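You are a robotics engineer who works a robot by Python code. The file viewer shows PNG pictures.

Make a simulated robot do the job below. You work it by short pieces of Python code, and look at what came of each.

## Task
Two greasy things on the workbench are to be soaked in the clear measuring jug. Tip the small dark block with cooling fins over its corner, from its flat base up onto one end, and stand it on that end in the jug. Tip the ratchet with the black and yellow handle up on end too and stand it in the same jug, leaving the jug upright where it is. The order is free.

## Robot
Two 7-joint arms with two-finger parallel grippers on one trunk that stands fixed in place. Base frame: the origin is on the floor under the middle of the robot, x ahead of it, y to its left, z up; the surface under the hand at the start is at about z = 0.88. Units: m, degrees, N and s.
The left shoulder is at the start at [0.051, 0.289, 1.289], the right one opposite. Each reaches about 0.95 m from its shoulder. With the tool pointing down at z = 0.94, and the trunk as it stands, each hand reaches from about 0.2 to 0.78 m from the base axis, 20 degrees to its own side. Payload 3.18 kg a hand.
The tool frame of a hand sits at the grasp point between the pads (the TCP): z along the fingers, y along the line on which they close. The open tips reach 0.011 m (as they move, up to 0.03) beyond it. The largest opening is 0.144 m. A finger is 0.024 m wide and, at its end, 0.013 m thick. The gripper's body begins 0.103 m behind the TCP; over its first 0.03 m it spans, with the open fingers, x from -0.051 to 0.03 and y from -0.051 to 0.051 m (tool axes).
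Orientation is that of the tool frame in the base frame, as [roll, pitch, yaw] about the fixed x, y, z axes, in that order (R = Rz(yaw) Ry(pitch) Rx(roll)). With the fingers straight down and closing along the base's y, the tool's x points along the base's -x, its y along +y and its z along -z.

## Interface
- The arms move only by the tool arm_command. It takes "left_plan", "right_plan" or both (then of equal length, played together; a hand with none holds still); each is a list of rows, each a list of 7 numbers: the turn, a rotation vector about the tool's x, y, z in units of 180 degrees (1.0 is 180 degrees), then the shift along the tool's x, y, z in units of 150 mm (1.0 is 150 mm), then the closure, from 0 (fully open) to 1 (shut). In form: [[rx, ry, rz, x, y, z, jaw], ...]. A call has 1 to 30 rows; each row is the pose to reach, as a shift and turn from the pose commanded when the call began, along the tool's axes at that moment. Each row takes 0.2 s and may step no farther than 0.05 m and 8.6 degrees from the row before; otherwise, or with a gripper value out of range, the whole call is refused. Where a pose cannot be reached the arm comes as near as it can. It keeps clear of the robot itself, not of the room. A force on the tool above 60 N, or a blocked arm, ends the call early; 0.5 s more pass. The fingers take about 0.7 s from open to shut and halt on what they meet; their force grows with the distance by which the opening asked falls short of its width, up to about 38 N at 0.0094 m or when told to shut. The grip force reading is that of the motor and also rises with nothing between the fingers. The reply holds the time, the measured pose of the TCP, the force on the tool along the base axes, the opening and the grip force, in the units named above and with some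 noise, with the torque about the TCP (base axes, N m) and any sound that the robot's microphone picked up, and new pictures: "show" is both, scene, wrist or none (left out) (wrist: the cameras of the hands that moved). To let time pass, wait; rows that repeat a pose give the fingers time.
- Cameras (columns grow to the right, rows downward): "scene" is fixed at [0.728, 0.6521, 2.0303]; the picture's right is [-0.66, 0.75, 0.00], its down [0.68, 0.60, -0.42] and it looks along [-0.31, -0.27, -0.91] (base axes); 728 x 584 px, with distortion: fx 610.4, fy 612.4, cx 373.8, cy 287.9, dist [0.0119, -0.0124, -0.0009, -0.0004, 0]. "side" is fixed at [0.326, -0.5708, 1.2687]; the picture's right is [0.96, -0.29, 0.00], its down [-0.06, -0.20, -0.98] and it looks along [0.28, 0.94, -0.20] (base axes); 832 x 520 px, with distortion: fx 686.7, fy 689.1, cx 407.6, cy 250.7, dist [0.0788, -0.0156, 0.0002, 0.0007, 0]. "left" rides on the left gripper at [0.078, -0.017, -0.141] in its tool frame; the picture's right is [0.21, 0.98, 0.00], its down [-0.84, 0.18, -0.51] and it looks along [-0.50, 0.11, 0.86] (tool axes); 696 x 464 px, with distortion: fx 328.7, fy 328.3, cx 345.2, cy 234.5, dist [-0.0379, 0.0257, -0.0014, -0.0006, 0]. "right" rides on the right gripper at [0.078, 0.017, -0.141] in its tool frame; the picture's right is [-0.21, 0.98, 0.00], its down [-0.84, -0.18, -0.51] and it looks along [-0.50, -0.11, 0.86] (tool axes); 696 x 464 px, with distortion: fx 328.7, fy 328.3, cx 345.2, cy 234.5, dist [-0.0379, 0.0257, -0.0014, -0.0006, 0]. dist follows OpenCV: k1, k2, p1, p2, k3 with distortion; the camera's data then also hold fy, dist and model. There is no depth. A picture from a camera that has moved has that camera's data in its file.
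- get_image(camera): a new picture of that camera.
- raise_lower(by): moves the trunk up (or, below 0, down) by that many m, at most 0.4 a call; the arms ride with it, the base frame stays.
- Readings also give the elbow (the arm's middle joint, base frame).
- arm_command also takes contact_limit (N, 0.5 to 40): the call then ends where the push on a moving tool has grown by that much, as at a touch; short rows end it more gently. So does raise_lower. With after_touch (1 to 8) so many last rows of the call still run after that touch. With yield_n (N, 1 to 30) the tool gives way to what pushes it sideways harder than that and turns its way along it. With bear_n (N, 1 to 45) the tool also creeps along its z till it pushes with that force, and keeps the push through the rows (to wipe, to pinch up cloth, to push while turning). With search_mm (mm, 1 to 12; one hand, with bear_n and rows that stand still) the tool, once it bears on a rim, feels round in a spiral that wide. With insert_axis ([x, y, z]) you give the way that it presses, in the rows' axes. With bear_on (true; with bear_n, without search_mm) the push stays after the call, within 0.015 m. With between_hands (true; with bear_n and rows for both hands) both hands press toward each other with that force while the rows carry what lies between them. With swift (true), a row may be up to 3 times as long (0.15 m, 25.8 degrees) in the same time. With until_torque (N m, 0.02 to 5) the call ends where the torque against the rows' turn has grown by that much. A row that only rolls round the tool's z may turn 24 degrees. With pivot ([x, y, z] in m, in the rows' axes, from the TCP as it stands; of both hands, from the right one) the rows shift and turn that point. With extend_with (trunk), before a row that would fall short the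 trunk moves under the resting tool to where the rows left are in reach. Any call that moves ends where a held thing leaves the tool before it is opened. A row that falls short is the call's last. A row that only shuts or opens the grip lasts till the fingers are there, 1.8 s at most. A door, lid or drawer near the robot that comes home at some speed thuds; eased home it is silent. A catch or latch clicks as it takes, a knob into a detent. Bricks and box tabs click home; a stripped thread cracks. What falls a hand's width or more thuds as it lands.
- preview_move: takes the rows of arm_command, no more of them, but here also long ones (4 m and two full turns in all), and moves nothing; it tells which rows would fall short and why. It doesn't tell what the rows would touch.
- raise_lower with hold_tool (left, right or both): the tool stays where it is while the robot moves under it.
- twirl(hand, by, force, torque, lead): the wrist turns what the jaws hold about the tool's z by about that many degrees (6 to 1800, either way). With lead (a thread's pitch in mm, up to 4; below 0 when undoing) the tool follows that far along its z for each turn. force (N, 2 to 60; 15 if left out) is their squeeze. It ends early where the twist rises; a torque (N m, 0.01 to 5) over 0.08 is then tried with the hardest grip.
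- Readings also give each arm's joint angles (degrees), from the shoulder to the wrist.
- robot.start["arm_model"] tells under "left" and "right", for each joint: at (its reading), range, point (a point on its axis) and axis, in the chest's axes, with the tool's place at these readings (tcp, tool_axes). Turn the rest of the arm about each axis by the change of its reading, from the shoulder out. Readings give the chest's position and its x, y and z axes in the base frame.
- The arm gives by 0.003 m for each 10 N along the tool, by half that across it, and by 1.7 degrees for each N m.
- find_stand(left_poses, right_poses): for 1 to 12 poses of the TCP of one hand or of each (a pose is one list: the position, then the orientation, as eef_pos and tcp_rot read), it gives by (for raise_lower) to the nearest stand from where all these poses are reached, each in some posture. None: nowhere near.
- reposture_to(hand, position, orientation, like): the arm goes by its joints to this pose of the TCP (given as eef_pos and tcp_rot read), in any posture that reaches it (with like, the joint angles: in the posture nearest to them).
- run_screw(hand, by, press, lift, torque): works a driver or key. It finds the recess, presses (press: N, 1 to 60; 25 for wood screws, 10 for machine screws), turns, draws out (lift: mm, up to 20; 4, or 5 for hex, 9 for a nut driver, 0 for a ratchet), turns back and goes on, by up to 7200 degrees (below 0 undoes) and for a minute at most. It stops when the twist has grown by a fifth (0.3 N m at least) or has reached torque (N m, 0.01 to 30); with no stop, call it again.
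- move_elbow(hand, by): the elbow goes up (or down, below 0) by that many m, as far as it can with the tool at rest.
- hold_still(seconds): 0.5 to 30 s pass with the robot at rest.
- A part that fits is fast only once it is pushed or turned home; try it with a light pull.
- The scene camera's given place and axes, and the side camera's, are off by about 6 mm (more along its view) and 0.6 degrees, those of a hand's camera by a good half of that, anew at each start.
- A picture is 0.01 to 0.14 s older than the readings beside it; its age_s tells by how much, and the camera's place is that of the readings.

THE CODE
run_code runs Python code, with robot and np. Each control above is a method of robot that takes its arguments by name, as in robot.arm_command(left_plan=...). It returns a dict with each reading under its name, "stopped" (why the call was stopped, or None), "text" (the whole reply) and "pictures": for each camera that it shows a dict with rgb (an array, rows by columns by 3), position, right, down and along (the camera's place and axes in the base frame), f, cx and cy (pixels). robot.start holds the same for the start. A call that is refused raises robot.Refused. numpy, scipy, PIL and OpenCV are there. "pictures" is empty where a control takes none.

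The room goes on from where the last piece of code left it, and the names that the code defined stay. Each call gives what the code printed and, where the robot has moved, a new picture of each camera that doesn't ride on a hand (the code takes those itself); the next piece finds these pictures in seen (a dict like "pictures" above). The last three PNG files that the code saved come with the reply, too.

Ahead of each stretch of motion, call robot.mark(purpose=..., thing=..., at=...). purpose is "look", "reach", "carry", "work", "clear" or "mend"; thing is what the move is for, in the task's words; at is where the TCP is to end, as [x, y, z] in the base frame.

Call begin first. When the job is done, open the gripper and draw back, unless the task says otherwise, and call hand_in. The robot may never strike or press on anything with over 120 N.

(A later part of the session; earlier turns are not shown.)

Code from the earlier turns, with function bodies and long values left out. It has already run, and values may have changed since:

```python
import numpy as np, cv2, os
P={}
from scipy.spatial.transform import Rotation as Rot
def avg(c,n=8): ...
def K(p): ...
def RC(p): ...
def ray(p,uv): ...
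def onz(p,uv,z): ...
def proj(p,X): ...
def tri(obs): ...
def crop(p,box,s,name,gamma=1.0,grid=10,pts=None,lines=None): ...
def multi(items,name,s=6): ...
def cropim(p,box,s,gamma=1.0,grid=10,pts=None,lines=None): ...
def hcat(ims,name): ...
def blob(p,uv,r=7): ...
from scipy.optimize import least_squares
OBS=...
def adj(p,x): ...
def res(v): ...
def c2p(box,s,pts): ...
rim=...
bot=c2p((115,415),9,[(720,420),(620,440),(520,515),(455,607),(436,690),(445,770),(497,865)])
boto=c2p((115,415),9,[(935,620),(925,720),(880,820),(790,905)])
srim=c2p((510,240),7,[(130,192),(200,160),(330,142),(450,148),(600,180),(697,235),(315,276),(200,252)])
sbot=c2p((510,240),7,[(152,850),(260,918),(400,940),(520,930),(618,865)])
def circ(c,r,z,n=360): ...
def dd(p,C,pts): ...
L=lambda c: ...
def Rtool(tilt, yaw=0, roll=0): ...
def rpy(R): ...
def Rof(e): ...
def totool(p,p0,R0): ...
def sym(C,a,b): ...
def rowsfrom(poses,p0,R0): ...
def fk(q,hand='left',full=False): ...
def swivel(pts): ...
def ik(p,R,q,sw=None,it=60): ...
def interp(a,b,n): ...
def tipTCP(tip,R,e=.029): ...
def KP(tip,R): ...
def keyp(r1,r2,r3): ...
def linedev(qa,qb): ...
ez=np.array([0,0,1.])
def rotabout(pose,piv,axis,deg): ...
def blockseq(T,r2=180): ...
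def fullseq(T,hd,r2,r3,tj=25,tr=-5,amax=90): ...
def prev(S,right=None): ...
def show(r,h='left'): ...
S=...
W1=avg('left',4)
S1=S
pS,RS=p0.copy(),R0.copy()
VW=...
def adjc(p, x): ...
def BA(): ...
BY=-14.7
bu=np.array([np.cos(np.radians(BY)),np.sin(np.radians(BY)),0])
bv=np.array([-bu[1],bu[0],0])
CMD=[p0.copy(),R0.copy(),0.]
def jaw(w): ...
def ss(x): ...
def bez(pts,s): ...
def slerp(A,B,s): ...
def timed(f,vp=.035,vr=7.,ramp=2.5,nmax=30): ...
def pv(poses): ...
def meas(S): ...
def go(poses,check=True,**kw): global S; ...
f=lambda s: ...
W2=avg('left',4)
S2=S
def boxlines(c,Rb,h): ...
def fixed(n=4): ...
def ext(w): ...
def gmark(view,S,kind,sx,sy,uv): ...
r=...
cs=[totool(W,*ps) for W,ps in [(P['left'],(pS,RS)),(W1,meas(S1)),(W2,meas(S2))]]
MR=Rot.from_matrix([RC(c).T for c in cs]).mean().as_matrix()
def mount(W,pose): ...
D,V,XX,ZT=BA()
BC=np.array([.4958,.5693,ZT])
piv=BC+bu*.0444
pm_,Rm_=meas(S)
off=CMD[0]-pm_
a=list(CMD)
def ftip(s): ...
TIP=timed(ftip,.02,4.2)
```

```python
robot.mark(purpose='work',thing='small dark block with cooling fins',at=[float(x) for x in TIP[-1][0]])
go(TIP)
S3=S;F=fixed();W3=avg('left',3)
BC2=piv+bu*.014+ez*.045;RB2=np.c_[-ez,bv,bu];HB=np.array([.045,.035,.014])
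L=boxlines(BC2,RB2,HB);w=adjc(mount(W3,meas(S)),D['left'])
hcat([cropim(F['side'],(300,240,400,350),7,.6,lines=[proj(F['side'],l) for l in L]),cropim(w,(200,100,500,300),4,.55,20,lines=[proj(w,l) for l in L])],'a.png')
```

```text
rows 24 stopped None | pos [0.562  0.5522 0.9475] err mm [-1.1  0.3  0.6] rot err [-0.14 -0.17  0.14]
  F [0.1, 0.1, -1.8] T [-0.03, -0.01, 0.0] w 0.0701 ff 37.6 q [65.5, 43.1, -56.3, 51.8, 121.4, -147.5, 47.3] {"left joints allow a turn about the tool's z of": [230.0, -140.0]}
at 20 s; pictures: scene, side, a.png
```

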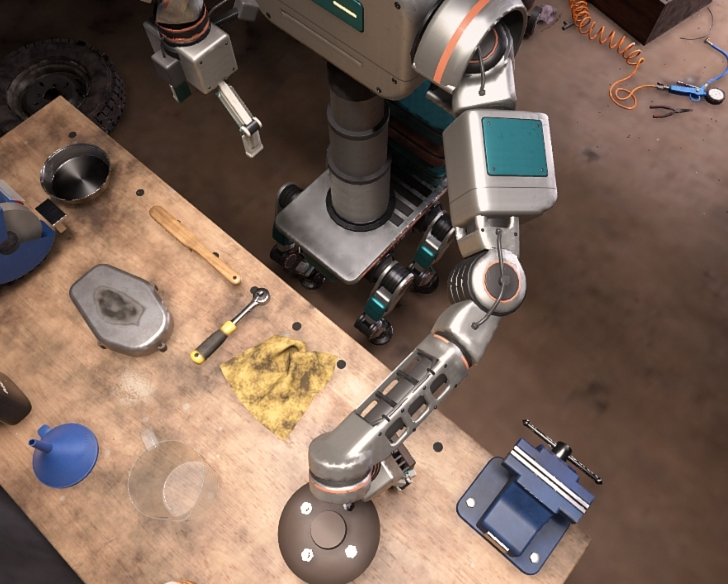

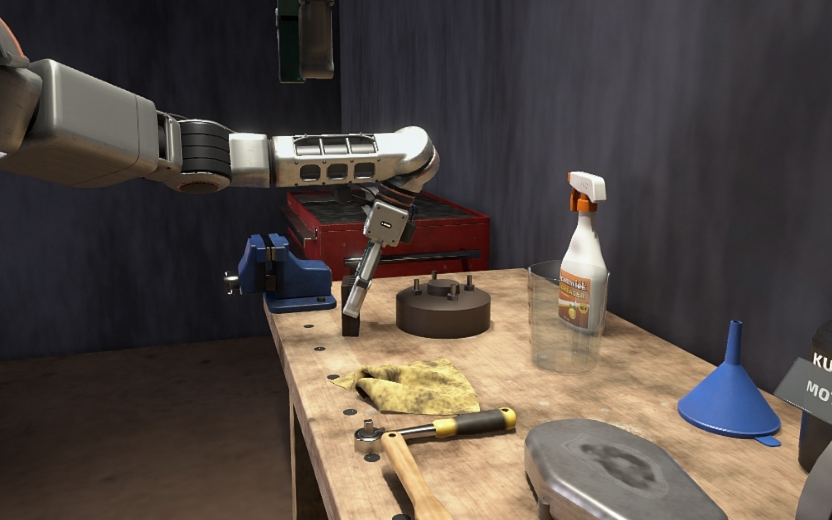

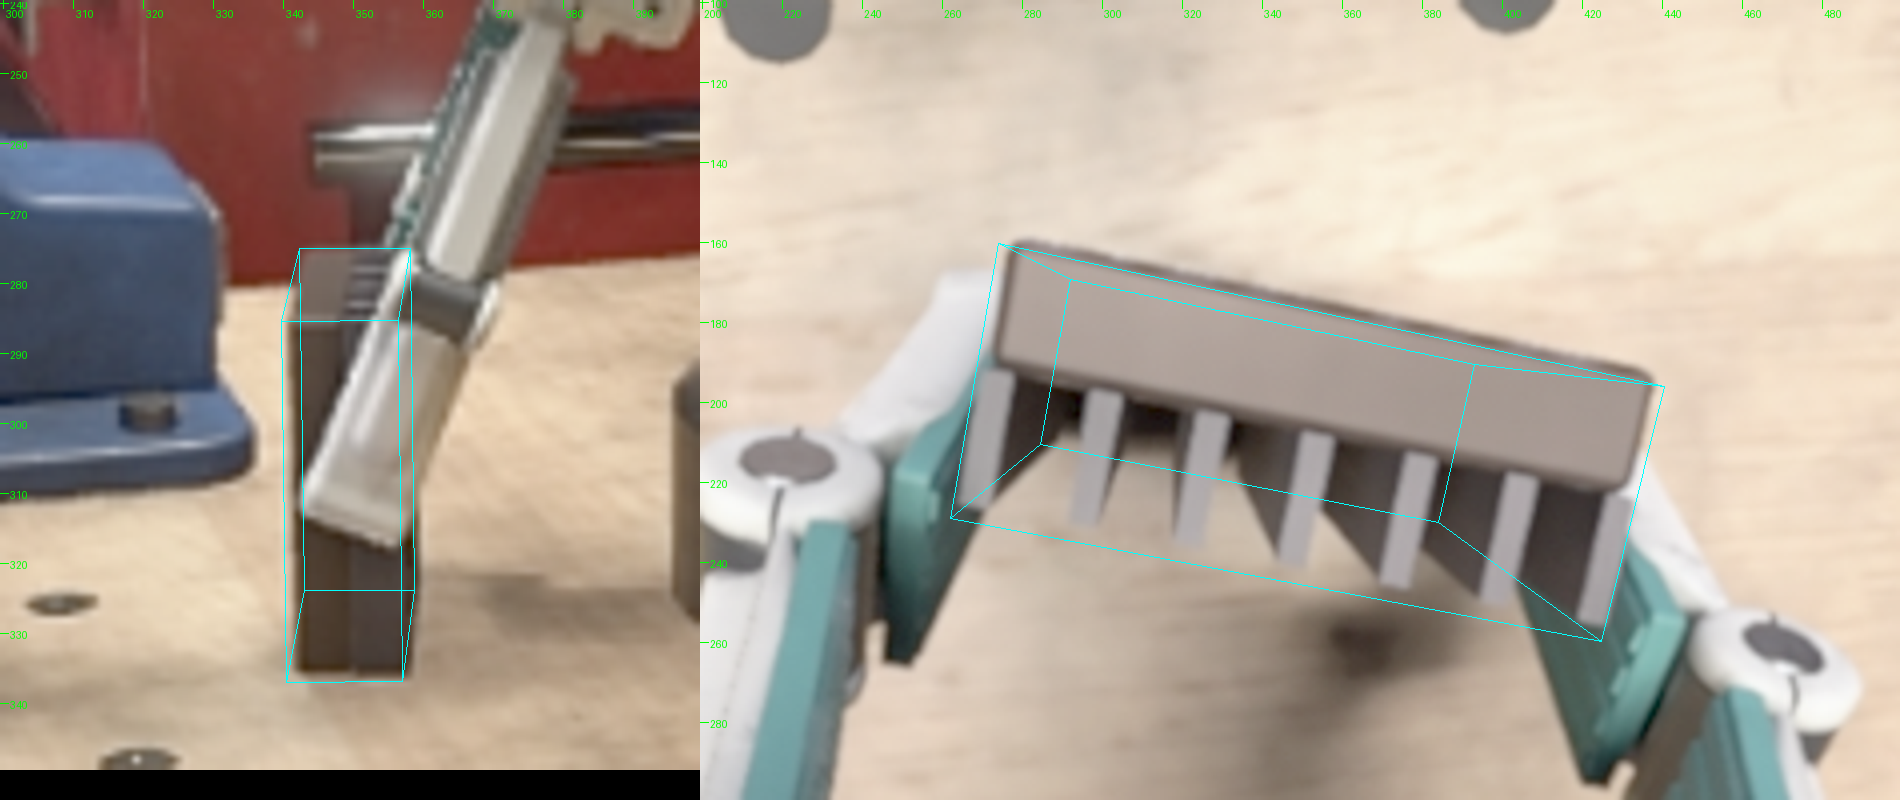

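```python
Vs,Vd=V['scene'],V['side']
w1rim=c2p((135,45),6,[(330,528),(520,575)])
s=least_squares(lambda x:dd(Vs,circ(x[:2],x[2],x[3]),rim)+dd(Vd,circ(x[:2],x[2],x[3]),srim),[.835,.318,.059,1.025],diff_step=1e-3);print(s.x,s.fun.round(1));jr=s.x
s=least_squares(lambda x:dd(Vs,circ(x[:2],x[2],ZT+.003),boto)+dd(Vs,circ(x[:2],x[3],ZT+.005),bot)+dd(Vd,circ(x[:2],x[2],ZT+.002),sbot),[.835,.318,.05,.048],diff_step=1e-3);print(s.x,s.fun.round(1));jb=s.x
L=lambda p:[proj(p,circ(jr[:2],jr[2],jr[3])),proj(p,circ(jr[:2],.05,ZT+.002))]
hcat([cropim(V['w1'],(160,45,275,160),6,.8,lines=L(V['w1'])),cropim(Vd,(510,240,630,390),5,.9,lines=L(Vd)),cropim(Vs,(115,415,230,530),6,1.6,lines=L(Vs))],'a.png')
print(onz(Vs,c2p((115,415),9,[(620,945)])[0],jr[3]))
JC=np.r_[jr[:2],0]
c2=piv+bu*.014
for r2 in[0,180]:
  for tj,dx in [(18,.015),(20,.015),(22,.015),(22,.02),(24,.02),(26,.02)]:
    hd=BY+90;tp=JC+[dx,-.008,0]
    Sq=[KP(c2+ez*.11,Rtool(-15,BY)),KP(c2+ez*.11+bv*.01,Rtool(tj,hd,r2)),KP(c2+ez*.068+bv*dx,Rtool(tj,hd,r2)),KP([.66,.45,1.1],Rtool(tj,hd/2,r2)),KP(tp+ez*1.11,Rtool(tj,0,r2)),KP(tp+ez*1.03,Rtool(tj,0,r2)),KP(tp+ez*.948,Rtool(tj,0,r2))]
    print(r2,tj,dx,'wrist x',round(tp[0]-.28*np.sin(np.radians(tj)),4),pv([(p,R,.5) for p,R in Sq])[:150])
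```

```text
[0.8334 0.3174 0.0589 1.0261] [-0.2 -0.   0.4  0.1  0.1  0.1  0.1  0.3  0.3  0.1 -0.1 -0.3 -0.2 -0.
  0.   1.1  0.1 -1.1 -1.   0.  -0.7 -0.5 -0.3]
[0.8345 0.3167 0.0495 0.0473] [-0.4 -0.1 -0.2 -0.1 -1.  -0.6  0.3 -0.1  0.1  0.5  0.7  1.1  0.4  0.6
  1.1 -1.4]
[0.8553 0.3832 1.0261]
0 18 0.015 wrist x 0.7619 left hand would fall short: row 5, 6, 7 (row 5: the arm is stretched; short by 0.018 m and 3.0 degrees; the last pose is in reach with the trunk moved
0 20 0.015 wrist x 0.7527 left hand would fall short: row 5, 7 (row 5: the arm is stretched; short by 0.006 m and 1.0 degrees; the last pose is in reach with the trunk moved by
0 22 0.015 wrist x 0.7435 every row is in reach
0 22 0.02 wrist x 0.7485 every row is in reach
0 24 0.02 wrist x 0.7395 every row is in reach
0 26 0.02 wrist x 0.7307 every row is in reach
180 18 0.015 wrist x 0.7619 left hand would fall short: row 5, 6, 7 (row 5: the arm is stretched; short by 0.018 m and 3.0 degrees; the last pose is in reach with the trunk moved
180 20 0.015 wrist x 0.7527 left hand would fall short: row 5, 7 (row 5: the arm is stretched; short by 0.005 m and 1.0 degrees; the last pose is in reach with the trunk moved by
180 22 0.015 wrist x 0.7435 every row is in reach
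180 22 0.02 wrist x 0.7485 every row is in reach
180 24 0.02 wrist x 0.7395 every row is in reach
180 26 0.02 wrist x 0.7307 every row is in reach
at 20 s; pictures: scene, side, a.png
```

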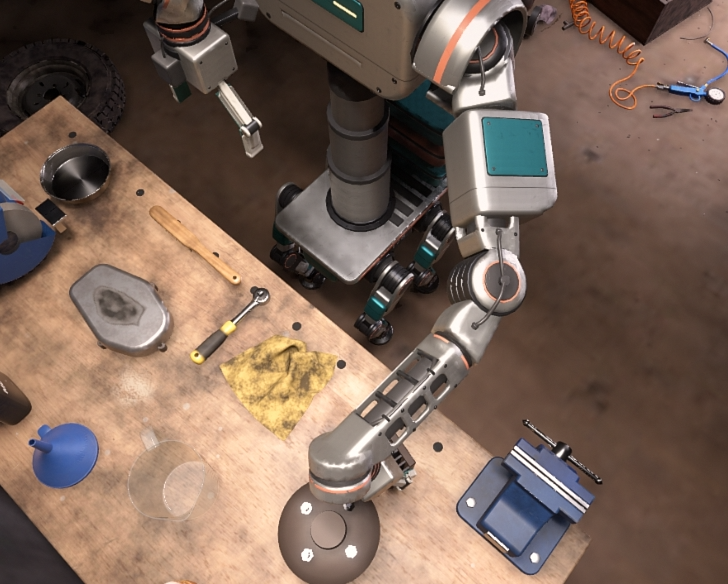

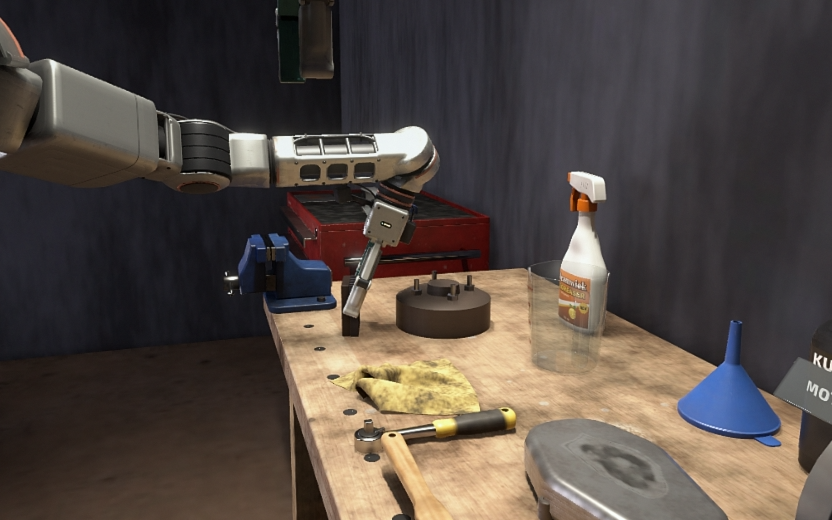

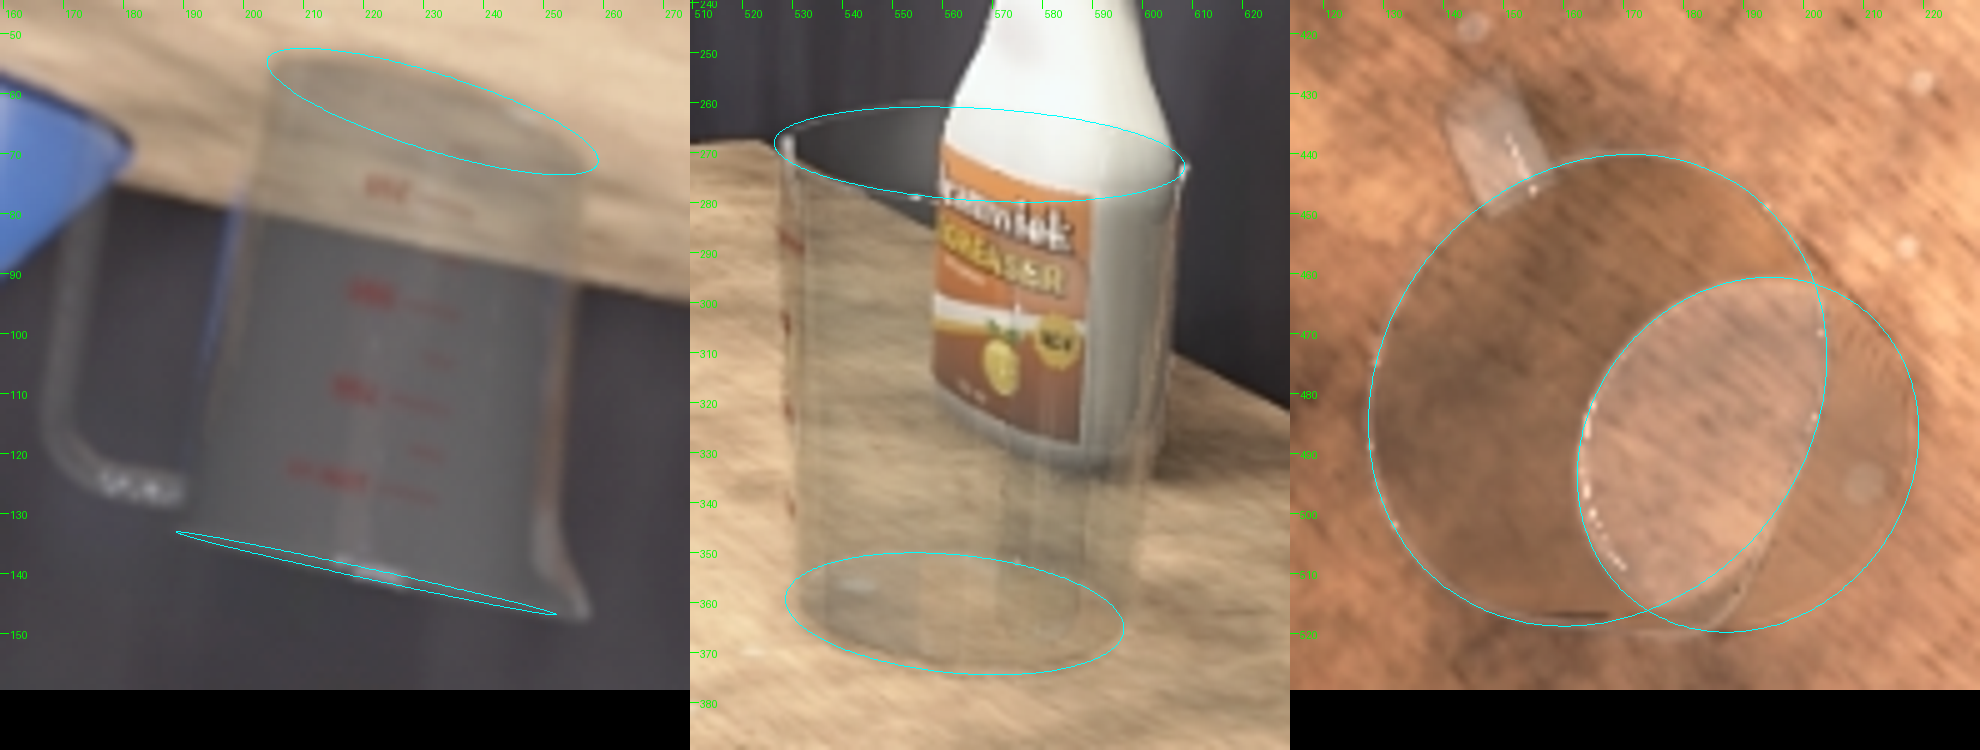

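```python
def gpts(w):
    e=ext(w);X=[]
    for sy in(-1,1):
        for x in np.linspace(-.012,.012,5):
            for d in np.linspace(0,.055,12):
                for y in(0,.013+.007*d/.055):X.append([x,sy*(w/2+y),e-d])
            k=np.array([w/2+.0143,e-.060]);b=np.array([.035,-.103])
            for t in np.linspace(0,2*np.pi,12,endpoint=False):X.append([x*1.1,sy*(k[0]+.0087*np.cos(t)),k[1]+.0087*np.sin(t)])
            u=(b-k)/np.linalg.norm(b-k);n=np.array([-u[1],u[0]])
            for t in np.linspace(0,1,20):
                for o in(-.008,.007):c=k+(b-k)*t+n*o;X.append([x,sy*c[0],c[1]])
    for x in np.linspace(-.051,.03,6):
        for y in np.linspace(-.051,.051,6):
            for z in(-.103,-.135,-.17):X.append([x,y,z])
    for x in(.06,.1):
        for y in(-.04,.005):
            for z in(-.13,-.17):X.append([x,y,z])
    return np.array(X)
def gw(ps,w=None): return gpts(.144*(1-ps[2]) if w is None else w)@ps[1].T+ps[0]
def dbox(X,c,Rb,h):
    q=np.abs((X-c)@Rb)-h;return (np.linalg.norm(np.maximum(q,0),axis=1)+np.minimum(q.max(1),0)).min()
def dcyl(X,c,r,z): 
    q=np.c_[np.linalg.norm(X[:,:2]-c,axis=1)-r,X[:,2]-z];return (np.linalg.norm(np.maximum(q,0),axis=1)+np.minimum(q.max(1),0)).min()
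c2=piv+bu*.0137
TJ=24;DX=.021
R2=Rtool(TJ,BY+90,180);tip2=c2+bv*DX+ez*.067
a=[CMD[0]-ez*.001,CMD[1],1.];tip1=a[0]+a[1][:,2]*.03
def freg(s):
    R=slerp(a[1],R2,s);tip=tip1+(tip2-tip1)*np.array([s*s,s*s,ss(s/.6)])
    w=.104+(.056-.104)*ss((s-.72)/.28)
    return (tip-R[:,2]*.03,R,jaw(w))
REG=timed(freg,.03,7.)
for ps in REG:
    X=gw(ps);print(round(.144*(1-ps[2]),3),round(dbox(X,c2+ez*.045,RB2,HB),4),round(dcyl(X,[.721,.551],.088,.94),3))
print(pv([(a[0],a[1],1.),(a[0],a[1],jaw(.104))]+REG))
```

```text
0.104 0.0163 0.049
0.104 0.0151 0.045
0.104 0.0139 0.039
0.104 0.0131 0.034
0.104 0.0125 0.03
0.104 0.0125 0.026
0.104 0.013 0.023
0.104 0.0142 0.02
0.104 0.0166 0.018
0.104 0.0209 0.016
0.1 0.0243 0.016
0.084 0.0211 0.023
0.065 0.0156 0.033
0.057 0.0136 0.037
0.056 0.014 0.037
every row is in reach
at 20 s; pictures: scene, side
```

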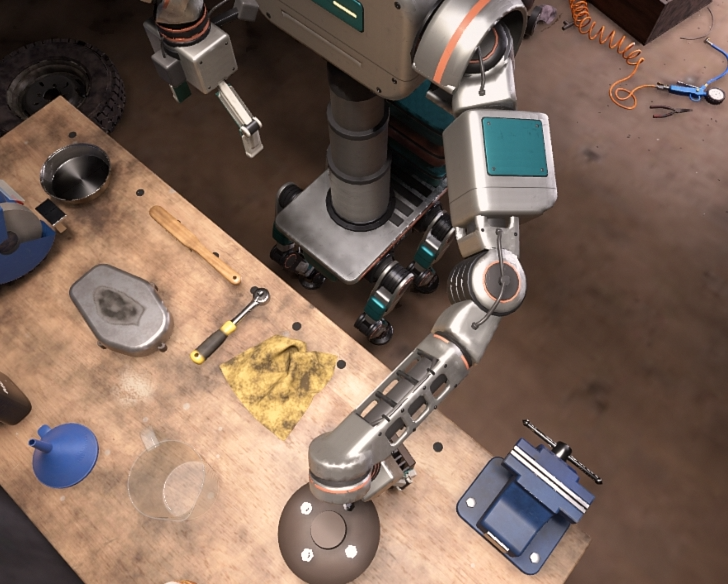

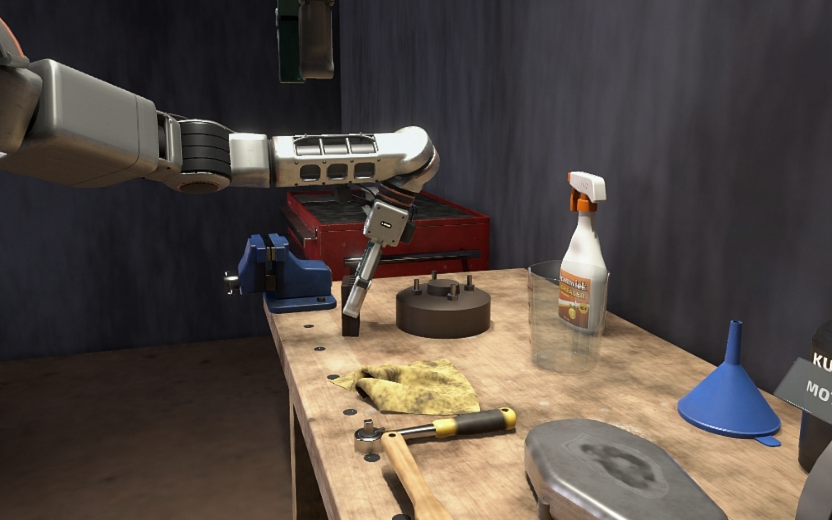

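```python
go([(a[0],a[1],1.),(a[0],a[1],jaw(.104))],check=False)
assert S['left_gripper_width']>.1 and not S['stopped']
robot.mark(purpose='reach',thing='small dark block with cooling fins',at=[float(x) for x in REG[-1][0]])
go(REG)
S4=S;F=fixed();W4=avg('left',3)
L=boxlines(c2+ez*.045,RB2,HB);w=adjc(mount(W4,meas(S)),D['left'])
hcat([cropim(F['side'],(300,240,400,350),7,.6,lines=[proj(F['side'],l) for l in L]),cropim(w,(200,30,500,300),4,.55,20,lines=[proj(w,l) for l in L])],'a.png')
```

```text
rows 2 stopped None | pos [0.5625 0.5531 0.9465] err mm [-0.6  1.2  0.6] rot err [-0.05 -0.19  0.1 ]
  F [-0.3, -0.1, 0.3] T [0.03, 0.05, 0.01] w 0.1038 ff 0.0 q [65.4, 43.0, -56.2, 51.6, 121.1, -147.4, 47.1] {"left joints allow a turn about the tool's z of": [230.0, -140.0]}
rows 15 stopped None | pos [0.5539 0.5623 0.9747] err mm [-0.3 -0.8  0. ] rot err [ 0.02  0.09 -0.06]
  F [-0.5, 0.1, -0.2] T [0.0, -0.02, -0.04] w 0.0571 ff 0.2 q [49.3, 59.7, -47.6, 95.7, 92.6, -127.3, -36.1] {"left joints allow a turn about the tool's z of": [130.0, -200.0]}
at 24 s; pictures: scene, side, a.png
```

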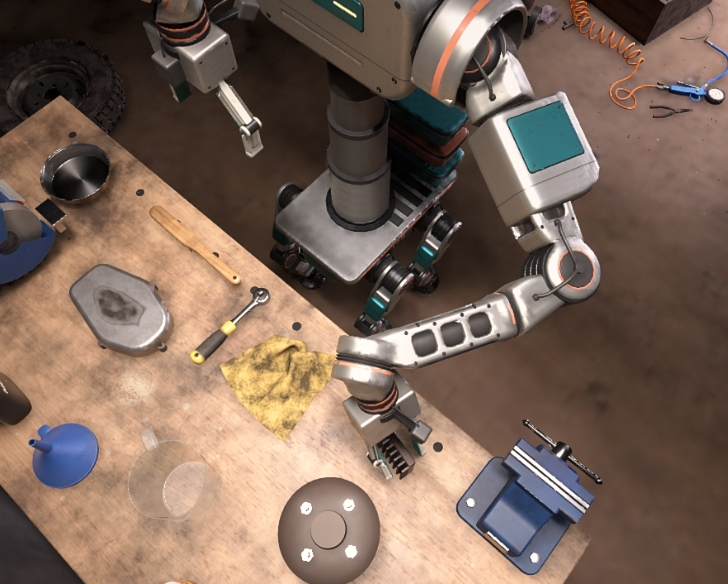

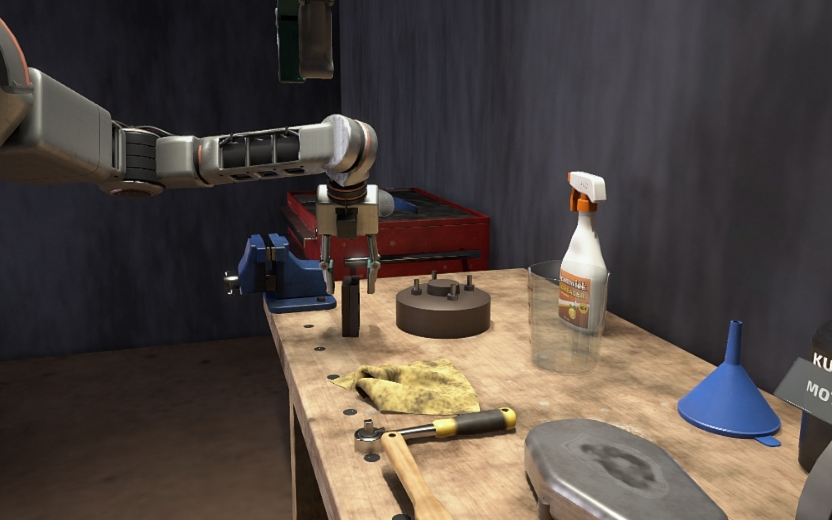

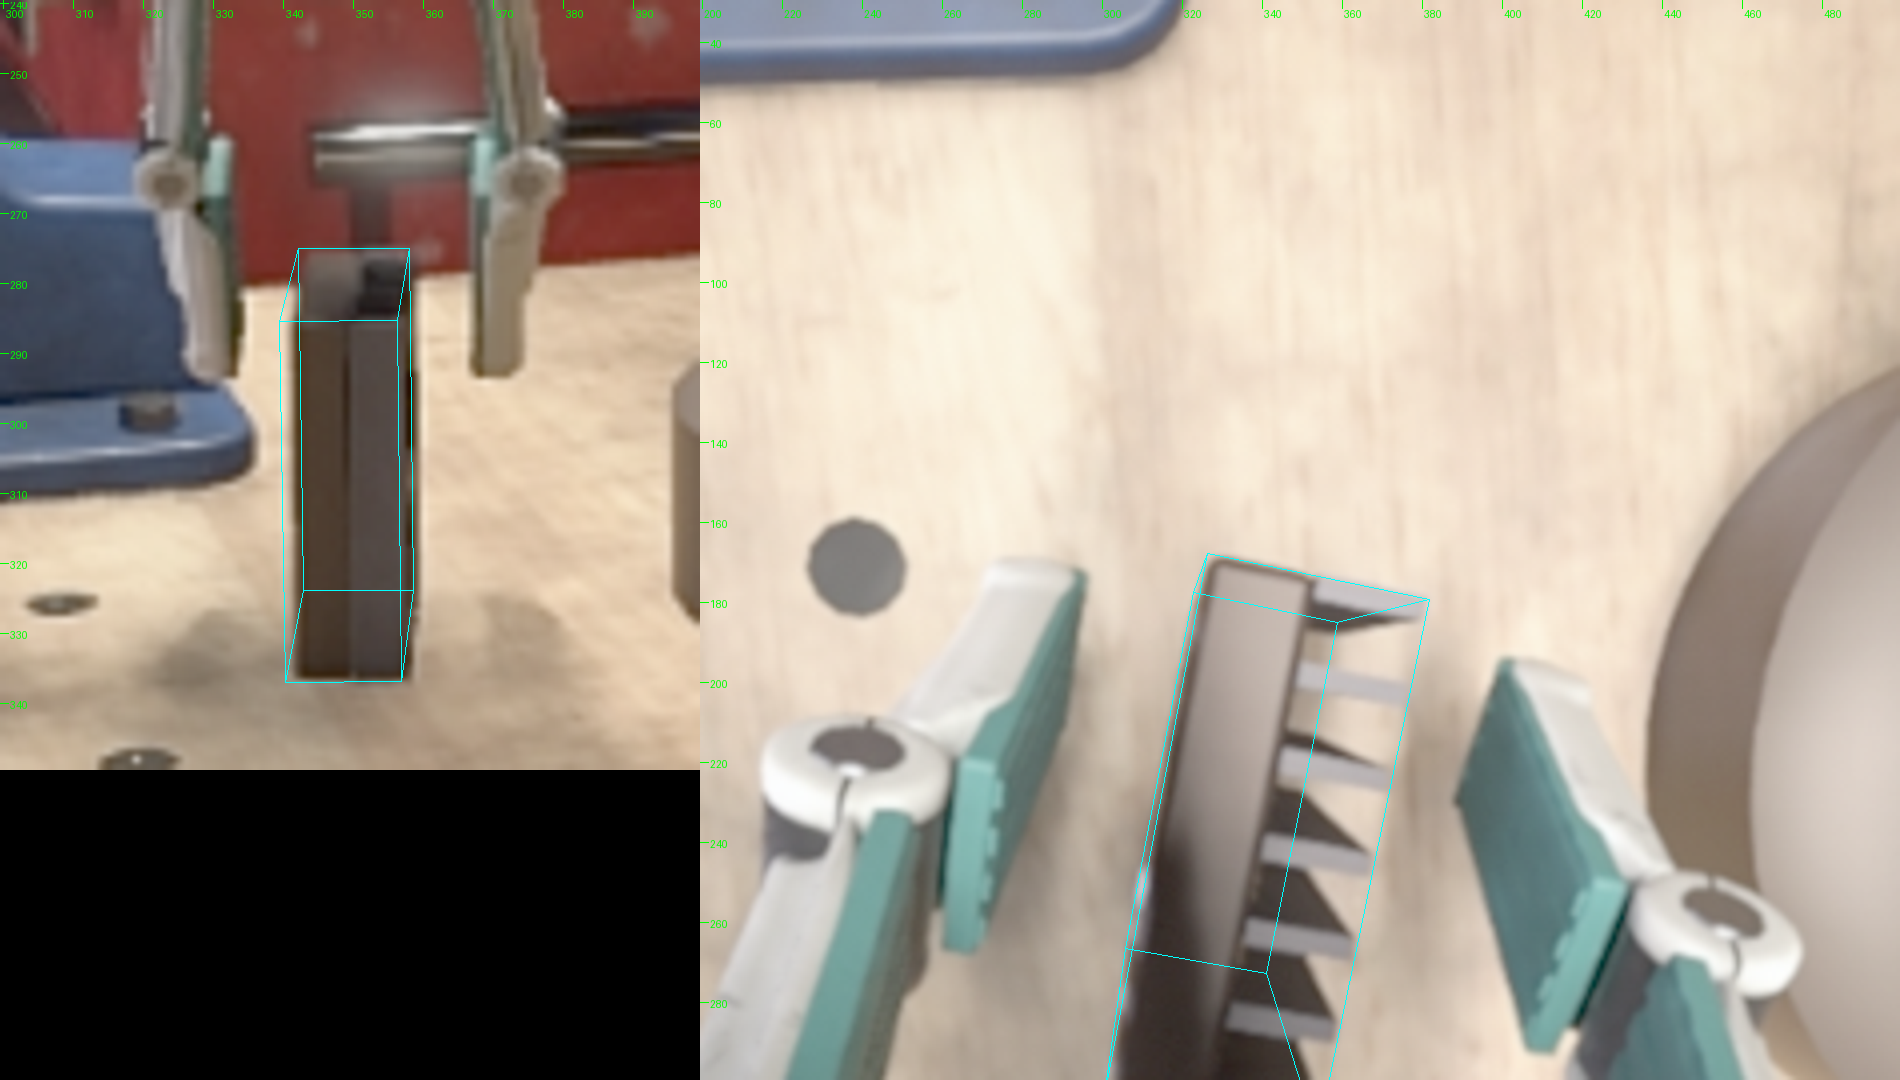

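```python
go([(CMD[0],CMD[1],1.)],check=False)
assert .022<S['left_gripper_width']<.032
S5=S;pg,Rg=meas(S)
c2g=c2+bu*((pg-c2)@bu)
BT=(Rg.T@(c2g+ez*.045-pg),Rg.T@RB2)   # block in the tool frame
def blockpose(ps): return ps[0]+ps[1]@BT[0],ps[1]@BT[1]
def holdat(bottom,hd):
    R=Rtool(TJ,hd,180);return (np.array(bottom)+ez*.045-R@BT[0],R,1.)
b0=blockpose(CMD)[0]-ez*.045;JC=np.array([.834,.317,0]);b1=JC+[0,-.007,1.044]
fcar=lambda s:holdat(bez([b0,b0+ez*.14,b0*.7+b1*.3+ez*.15,b1+(b0-b1)*[.25,.25,0]+ez*.015,b1],s),(BY+90)*(1-ss((s-.08)/.87)))
CAR=timed(fcar,.03,7)
def bpts(ps):
    c,R=blockpose(ps);return c+(np.array([[i,j,k] for i in(-1,0,1) for j in(-1,0,1) for k in(-1,1)])*HB)@R.T
cl=np.array([[dcyl(bpts(ps),[.721,.551],.088,.975),dcyl(bpts(ps),JC[:2],.072,1.027)] for ps in CAR]);print(len(CAR),cl.min(0))
assert cl.min()>.015
robot.mark(purpose='carry',thing='small dark block with cooling fins',at=[float(x) for x in holdat(JC+[0,-.007,.884],0)[0]])
go(CAR)
S6=S;F=fixed();W6=avg('left',4);w=adjc(mount(W6,meas(S)),D['left'])
L=boxlines(*blockpose(meas(S)),HB)+[circ(JC,.059,1.026),circ(JC,.047,.884)]
cropim(w,(120,20,580,400),3,1,20,lines=[proj(w,l) for l in L]).save('a.png')
cropim(w,(120,20,580,400),3,1.5,20).save('b.png')
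cropim(F['side'],(490,130,650,390),4,.7,lines=[proj(F['side'],l) for l in L]).save('c.png')
```

```text
rows 1 stopped None | pos [0.554  0.5623 0.9748] err mm [-0.2 -0.8  0.1] rot err [ 0.02  0.09 -0.06]
  F [0.2, 0.1, 0.5] T [0.0, -0.03, 0.0] w 0.0282 ff 37.3 q [49.2, 59.7, -47.6, 95.7, 92.5, -127.2, -36.2] {'left_mean force': [-0.19, -0.02, 0.09], 'right_mean force': [0.14, 0.1, 0.26], "left joints allow a turn about the tool's z of": [130.0, -200.0]}
19 [0.0306 0.017 ]
rows 19 stopped None | pos [0.8425 0.3112 1.1373] err mm [ 0.5  1.1 -1.2] rot err [ 0.09 -0.2  -0.06]
  F [-0.2, 0.3, -1.9] T [0.0, -0.01, 0.01] w 0.0282 ff 37.4 q [85.9, 10.8, -39.8, 29.0, 70.6, -100.9, -140.8] {"left joints allow a turn about the tool's z of": [30.0, -320.0]}
at 29 s; pictures: scene, side, a.png, b.png, c.png
```

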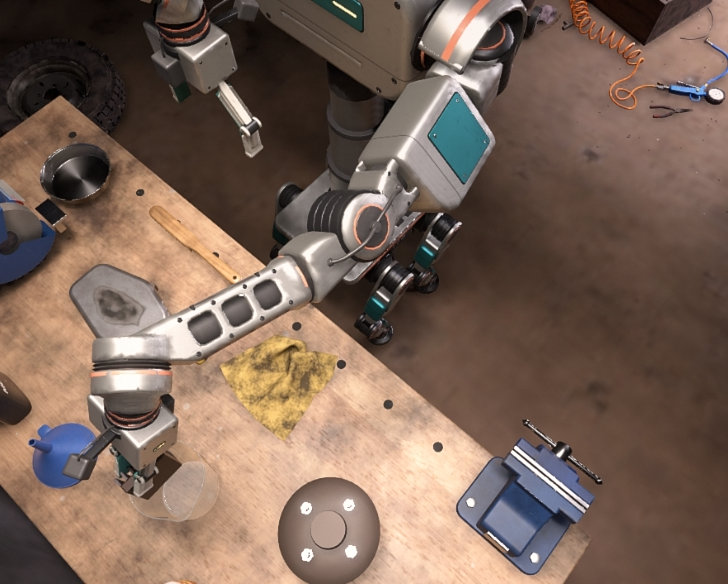

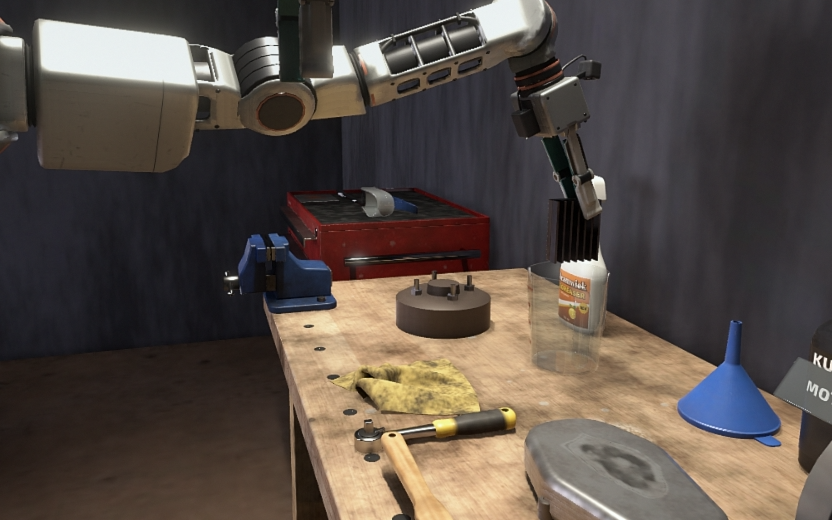

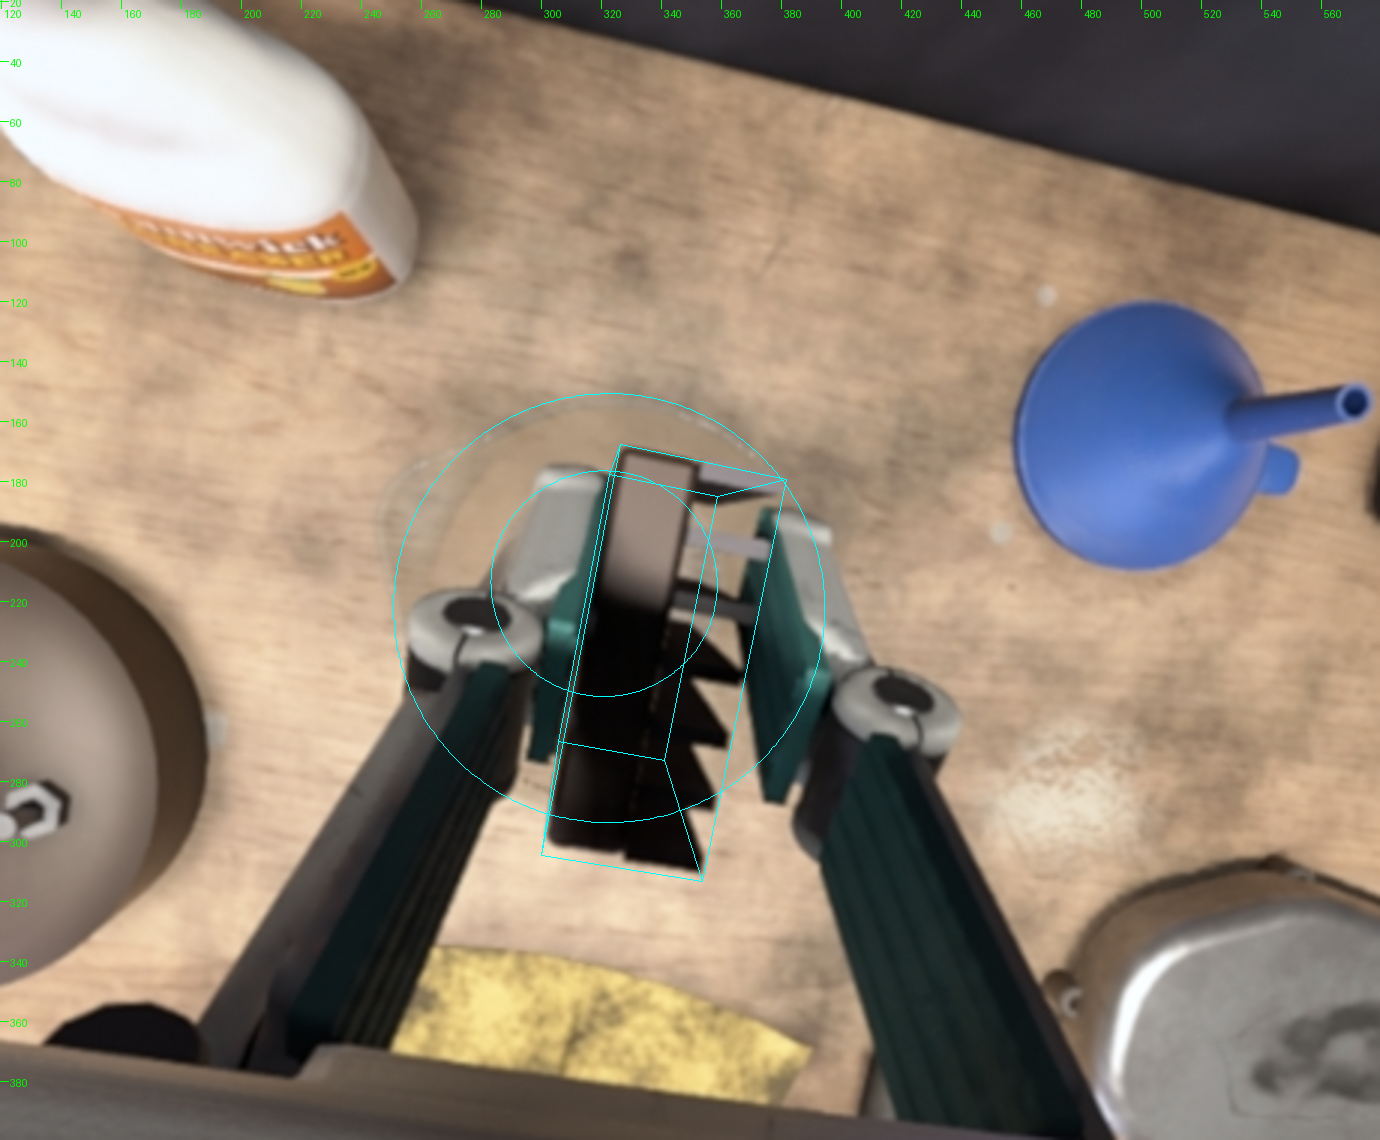

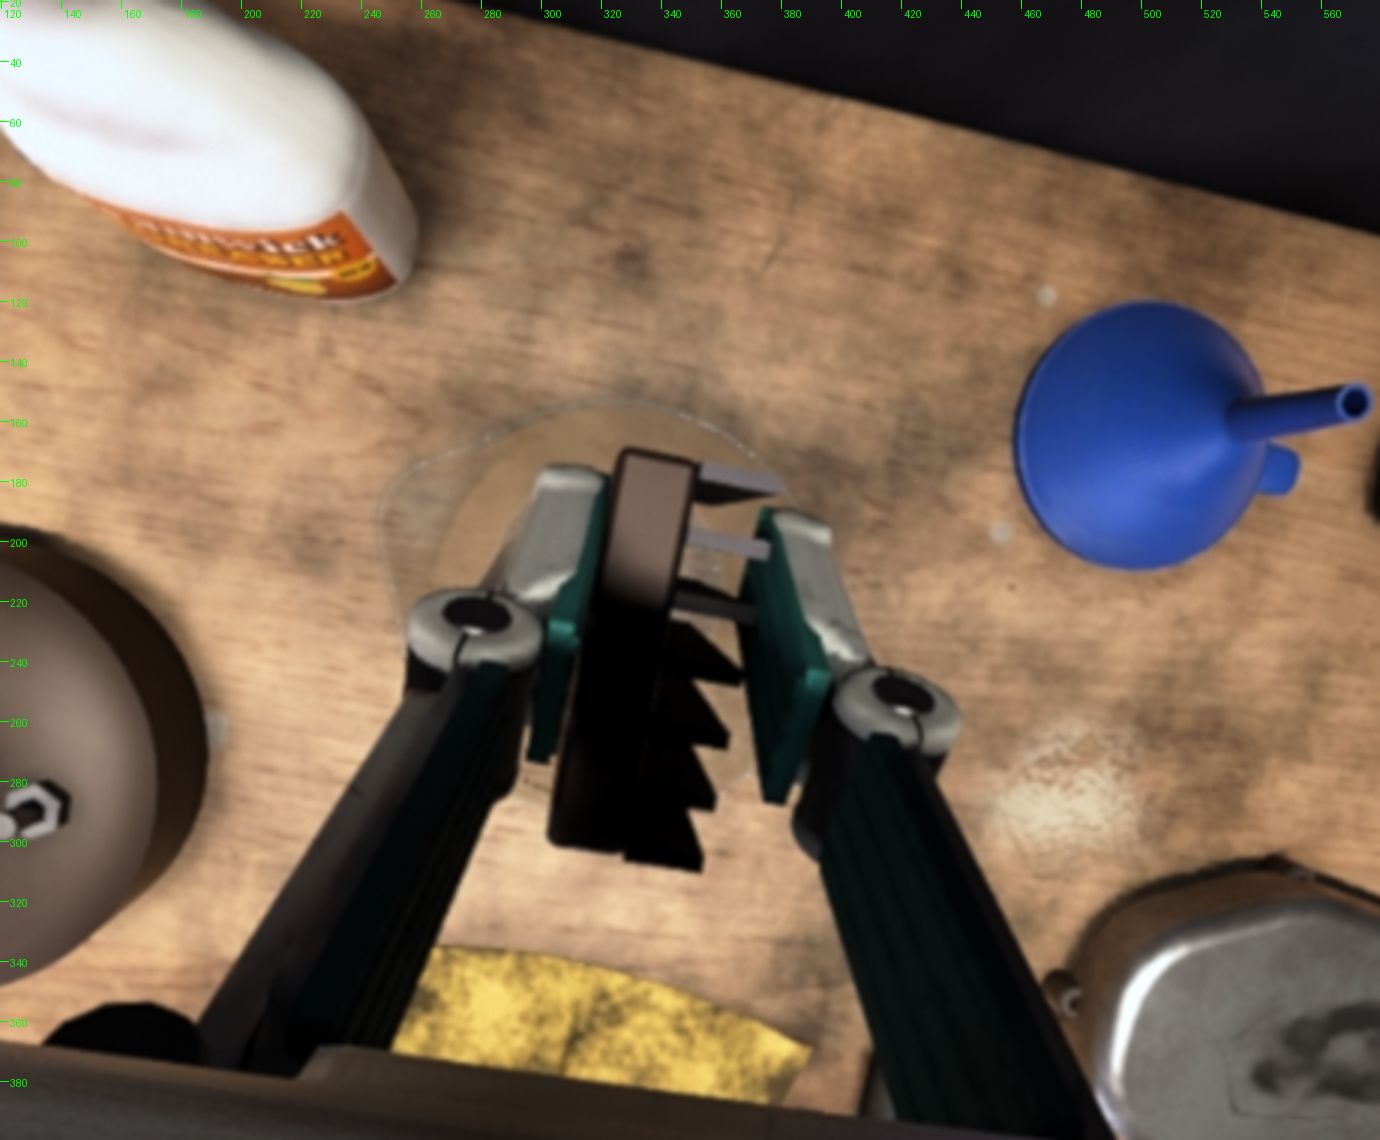

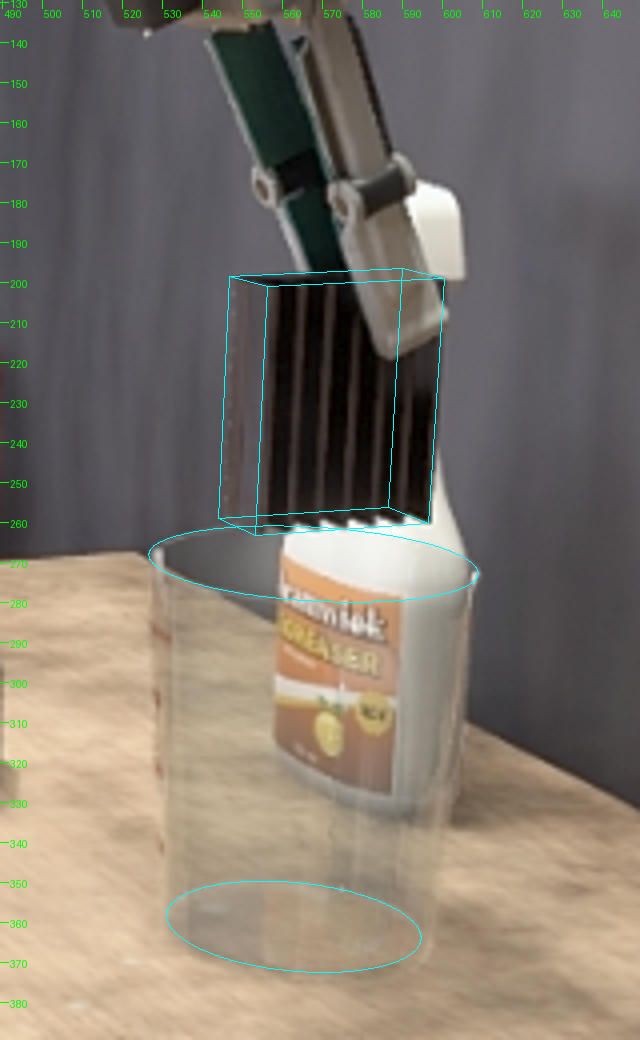

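```python
W6=avg('left',12);w=adjc(mount(W6,meas(S)),D['left'])
def stretch(p,lo,hi):
    q=dict(p);g=p['rgb'].astype(float);q['rgb']=(np.clip((g-lo)/(np.array(hi)-lo),0,1)*255).astype(np.uint8);return q
cropim(stretch(w,np.array([120,95,70]),[250,220,190]),(235,135,415,310),7,1,10,pts=np.r_[proj(w,circ(JC,.059,1.026,61)),proj(w,circ(JC,.047,.884,31))]).save('a.png')
print(proj(w,XX['funnel']))
def jugclear(X,c=JC):
    m=X[:,2]<1.028;X=X[m];r=.047+(X[:,2]-.884)/.142*.0095
    return (r-np.linalg.norm(X[:,:2]-c[:2],axis=1)).min() if m.any() else 1
ps=holdat(JC+[0,-.007,.884],0);print(jugclear(gw(ps,.028)),jugclear(gw(ps,.035)),jugclear(bpts(ps)))
```

```text
[[573.2483 152.2231]]
0.004872079721862259 0.002902067753631783 0.006141593918173385
at 29 s; pictures: a.png
```

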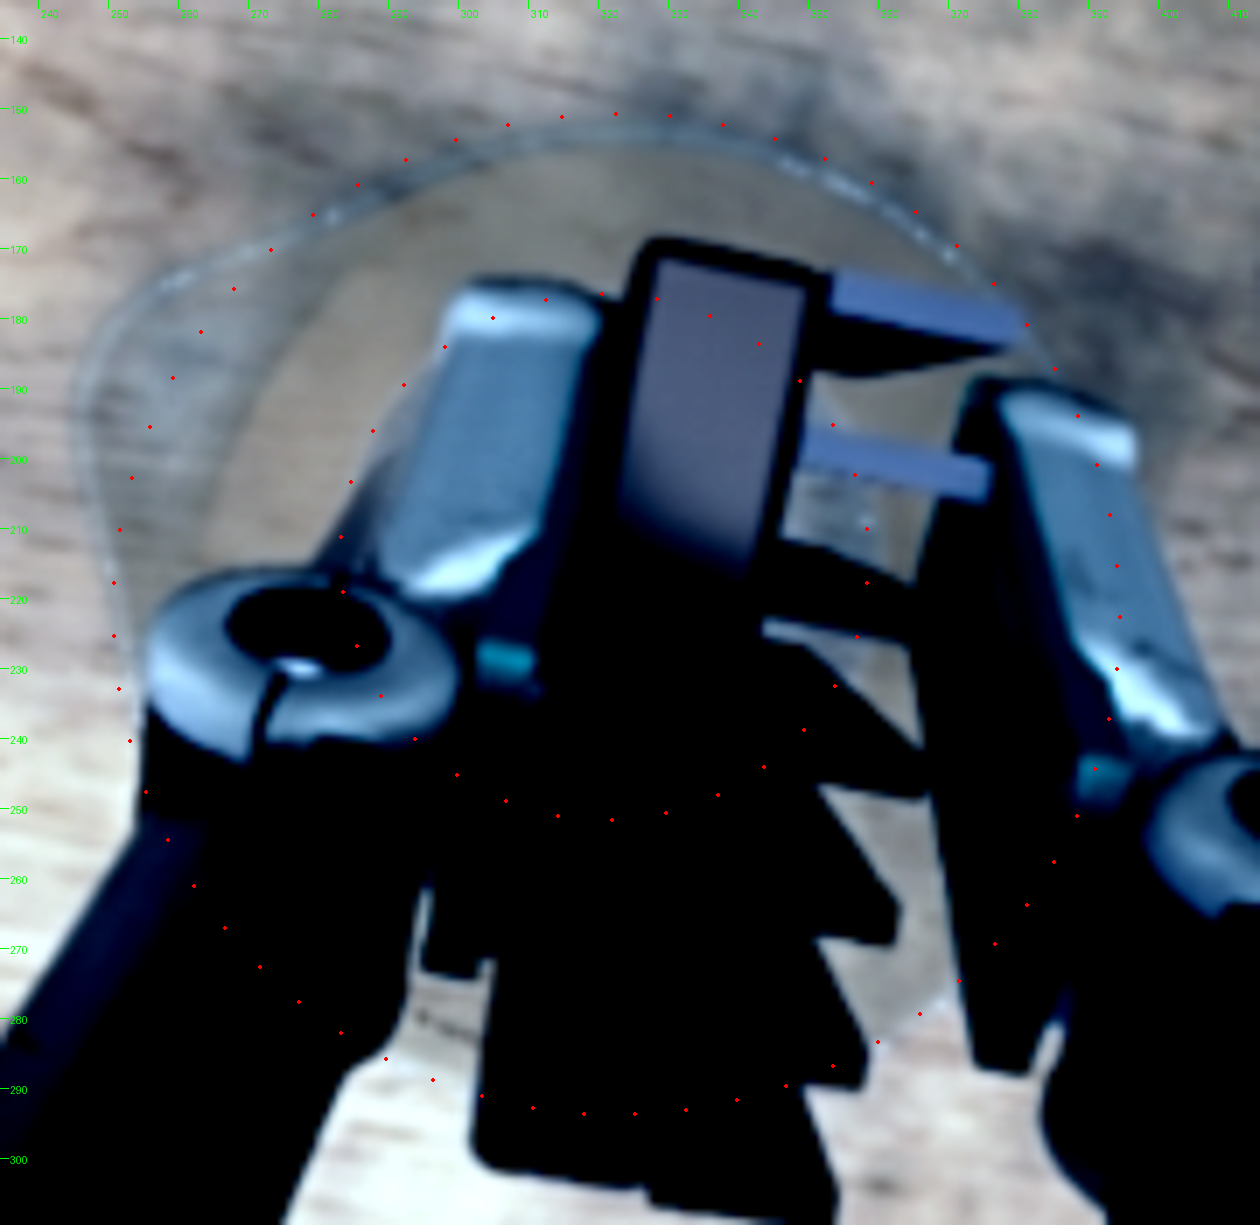

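```python
bx=JC+[0,-.007,0]
go(timed(lambda s:holdat(bx+ez*(1.044+(.905-1.044)*s),0),.02))
assert not S['stopped'] and np.abs(S['left_wrist_force'][:2]).max()<1.5 and S['left_wrist_force'][2]<0
go([holdat(bx+ez*z,0) for z in [.900,.895,.891,.888,.8865,.8855,.8845,.8835,.8825,.8815,.8805]],contact_limit=2.5)
S7=S;print('bottom',blockpose(meas(S))[0]-ez*.045)
F=fixed();W7=avg('left',4);w=adjc(mount(W7,meas(S)),D['left'])
L=boxlines(*blockpose(meas(S)),HB)+[circ(JC,.059,1.026),circ(JC,.047,.884)]
cropim(w,(100,0,580,420),2,1,20,pts=proj(w,circ(JC,.058,1.026,61))).save('a.png')
cropim(F['side'],(490,200,650,390),5,.7,lines=[proj(F['side'],l) for l in L]).save('c.png')
```

```text
rows 9 stopped None | pos [0.8404 0.3113 0.9991] err mm [-1.6  1.2 -0.4] rot err [-0.  -0.1 -0. ]
  F [-0.6, -0.5, -2.2] T [0.0, -0.03, -0.02] w 0.0282 ff 37.6 q [74.0, 11.9, -41.7, 31.1, 64.7, -86.6, -145.1] {"left joints allow a turn about the tool's z of": [20.0, -330.0]}
rows 11 stopped stopped in row 11 (left hand): the force on the tool changed by as much as was asked; the commanded pose now lies on the row's line, as far along as the tool got | pos [0.8417 0.3101 0.9785] err mm [-0.3  0.   3.5] rot err [-0.  0. -0.]
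  F [0.3, 0.1, 0.2] T [-0.01, 0.03, 0.05] w 0.0282 ff 37.6 q [73.3, 11.1, -42.1, 28.7, 63.5, -83.3, -147.1] {"left joints allow a turn about the tool's z of": [20.0, -330.0], 'stopped in row 11 (left hand)': "the force on the tool changed by as much as was asked; the commanded pose now lies on the row's line, as far along as the tool got"}
bottom [0.8337 0.31   0.884 ]
at 34 s; pictures: scene, side, a.png, c.png
```

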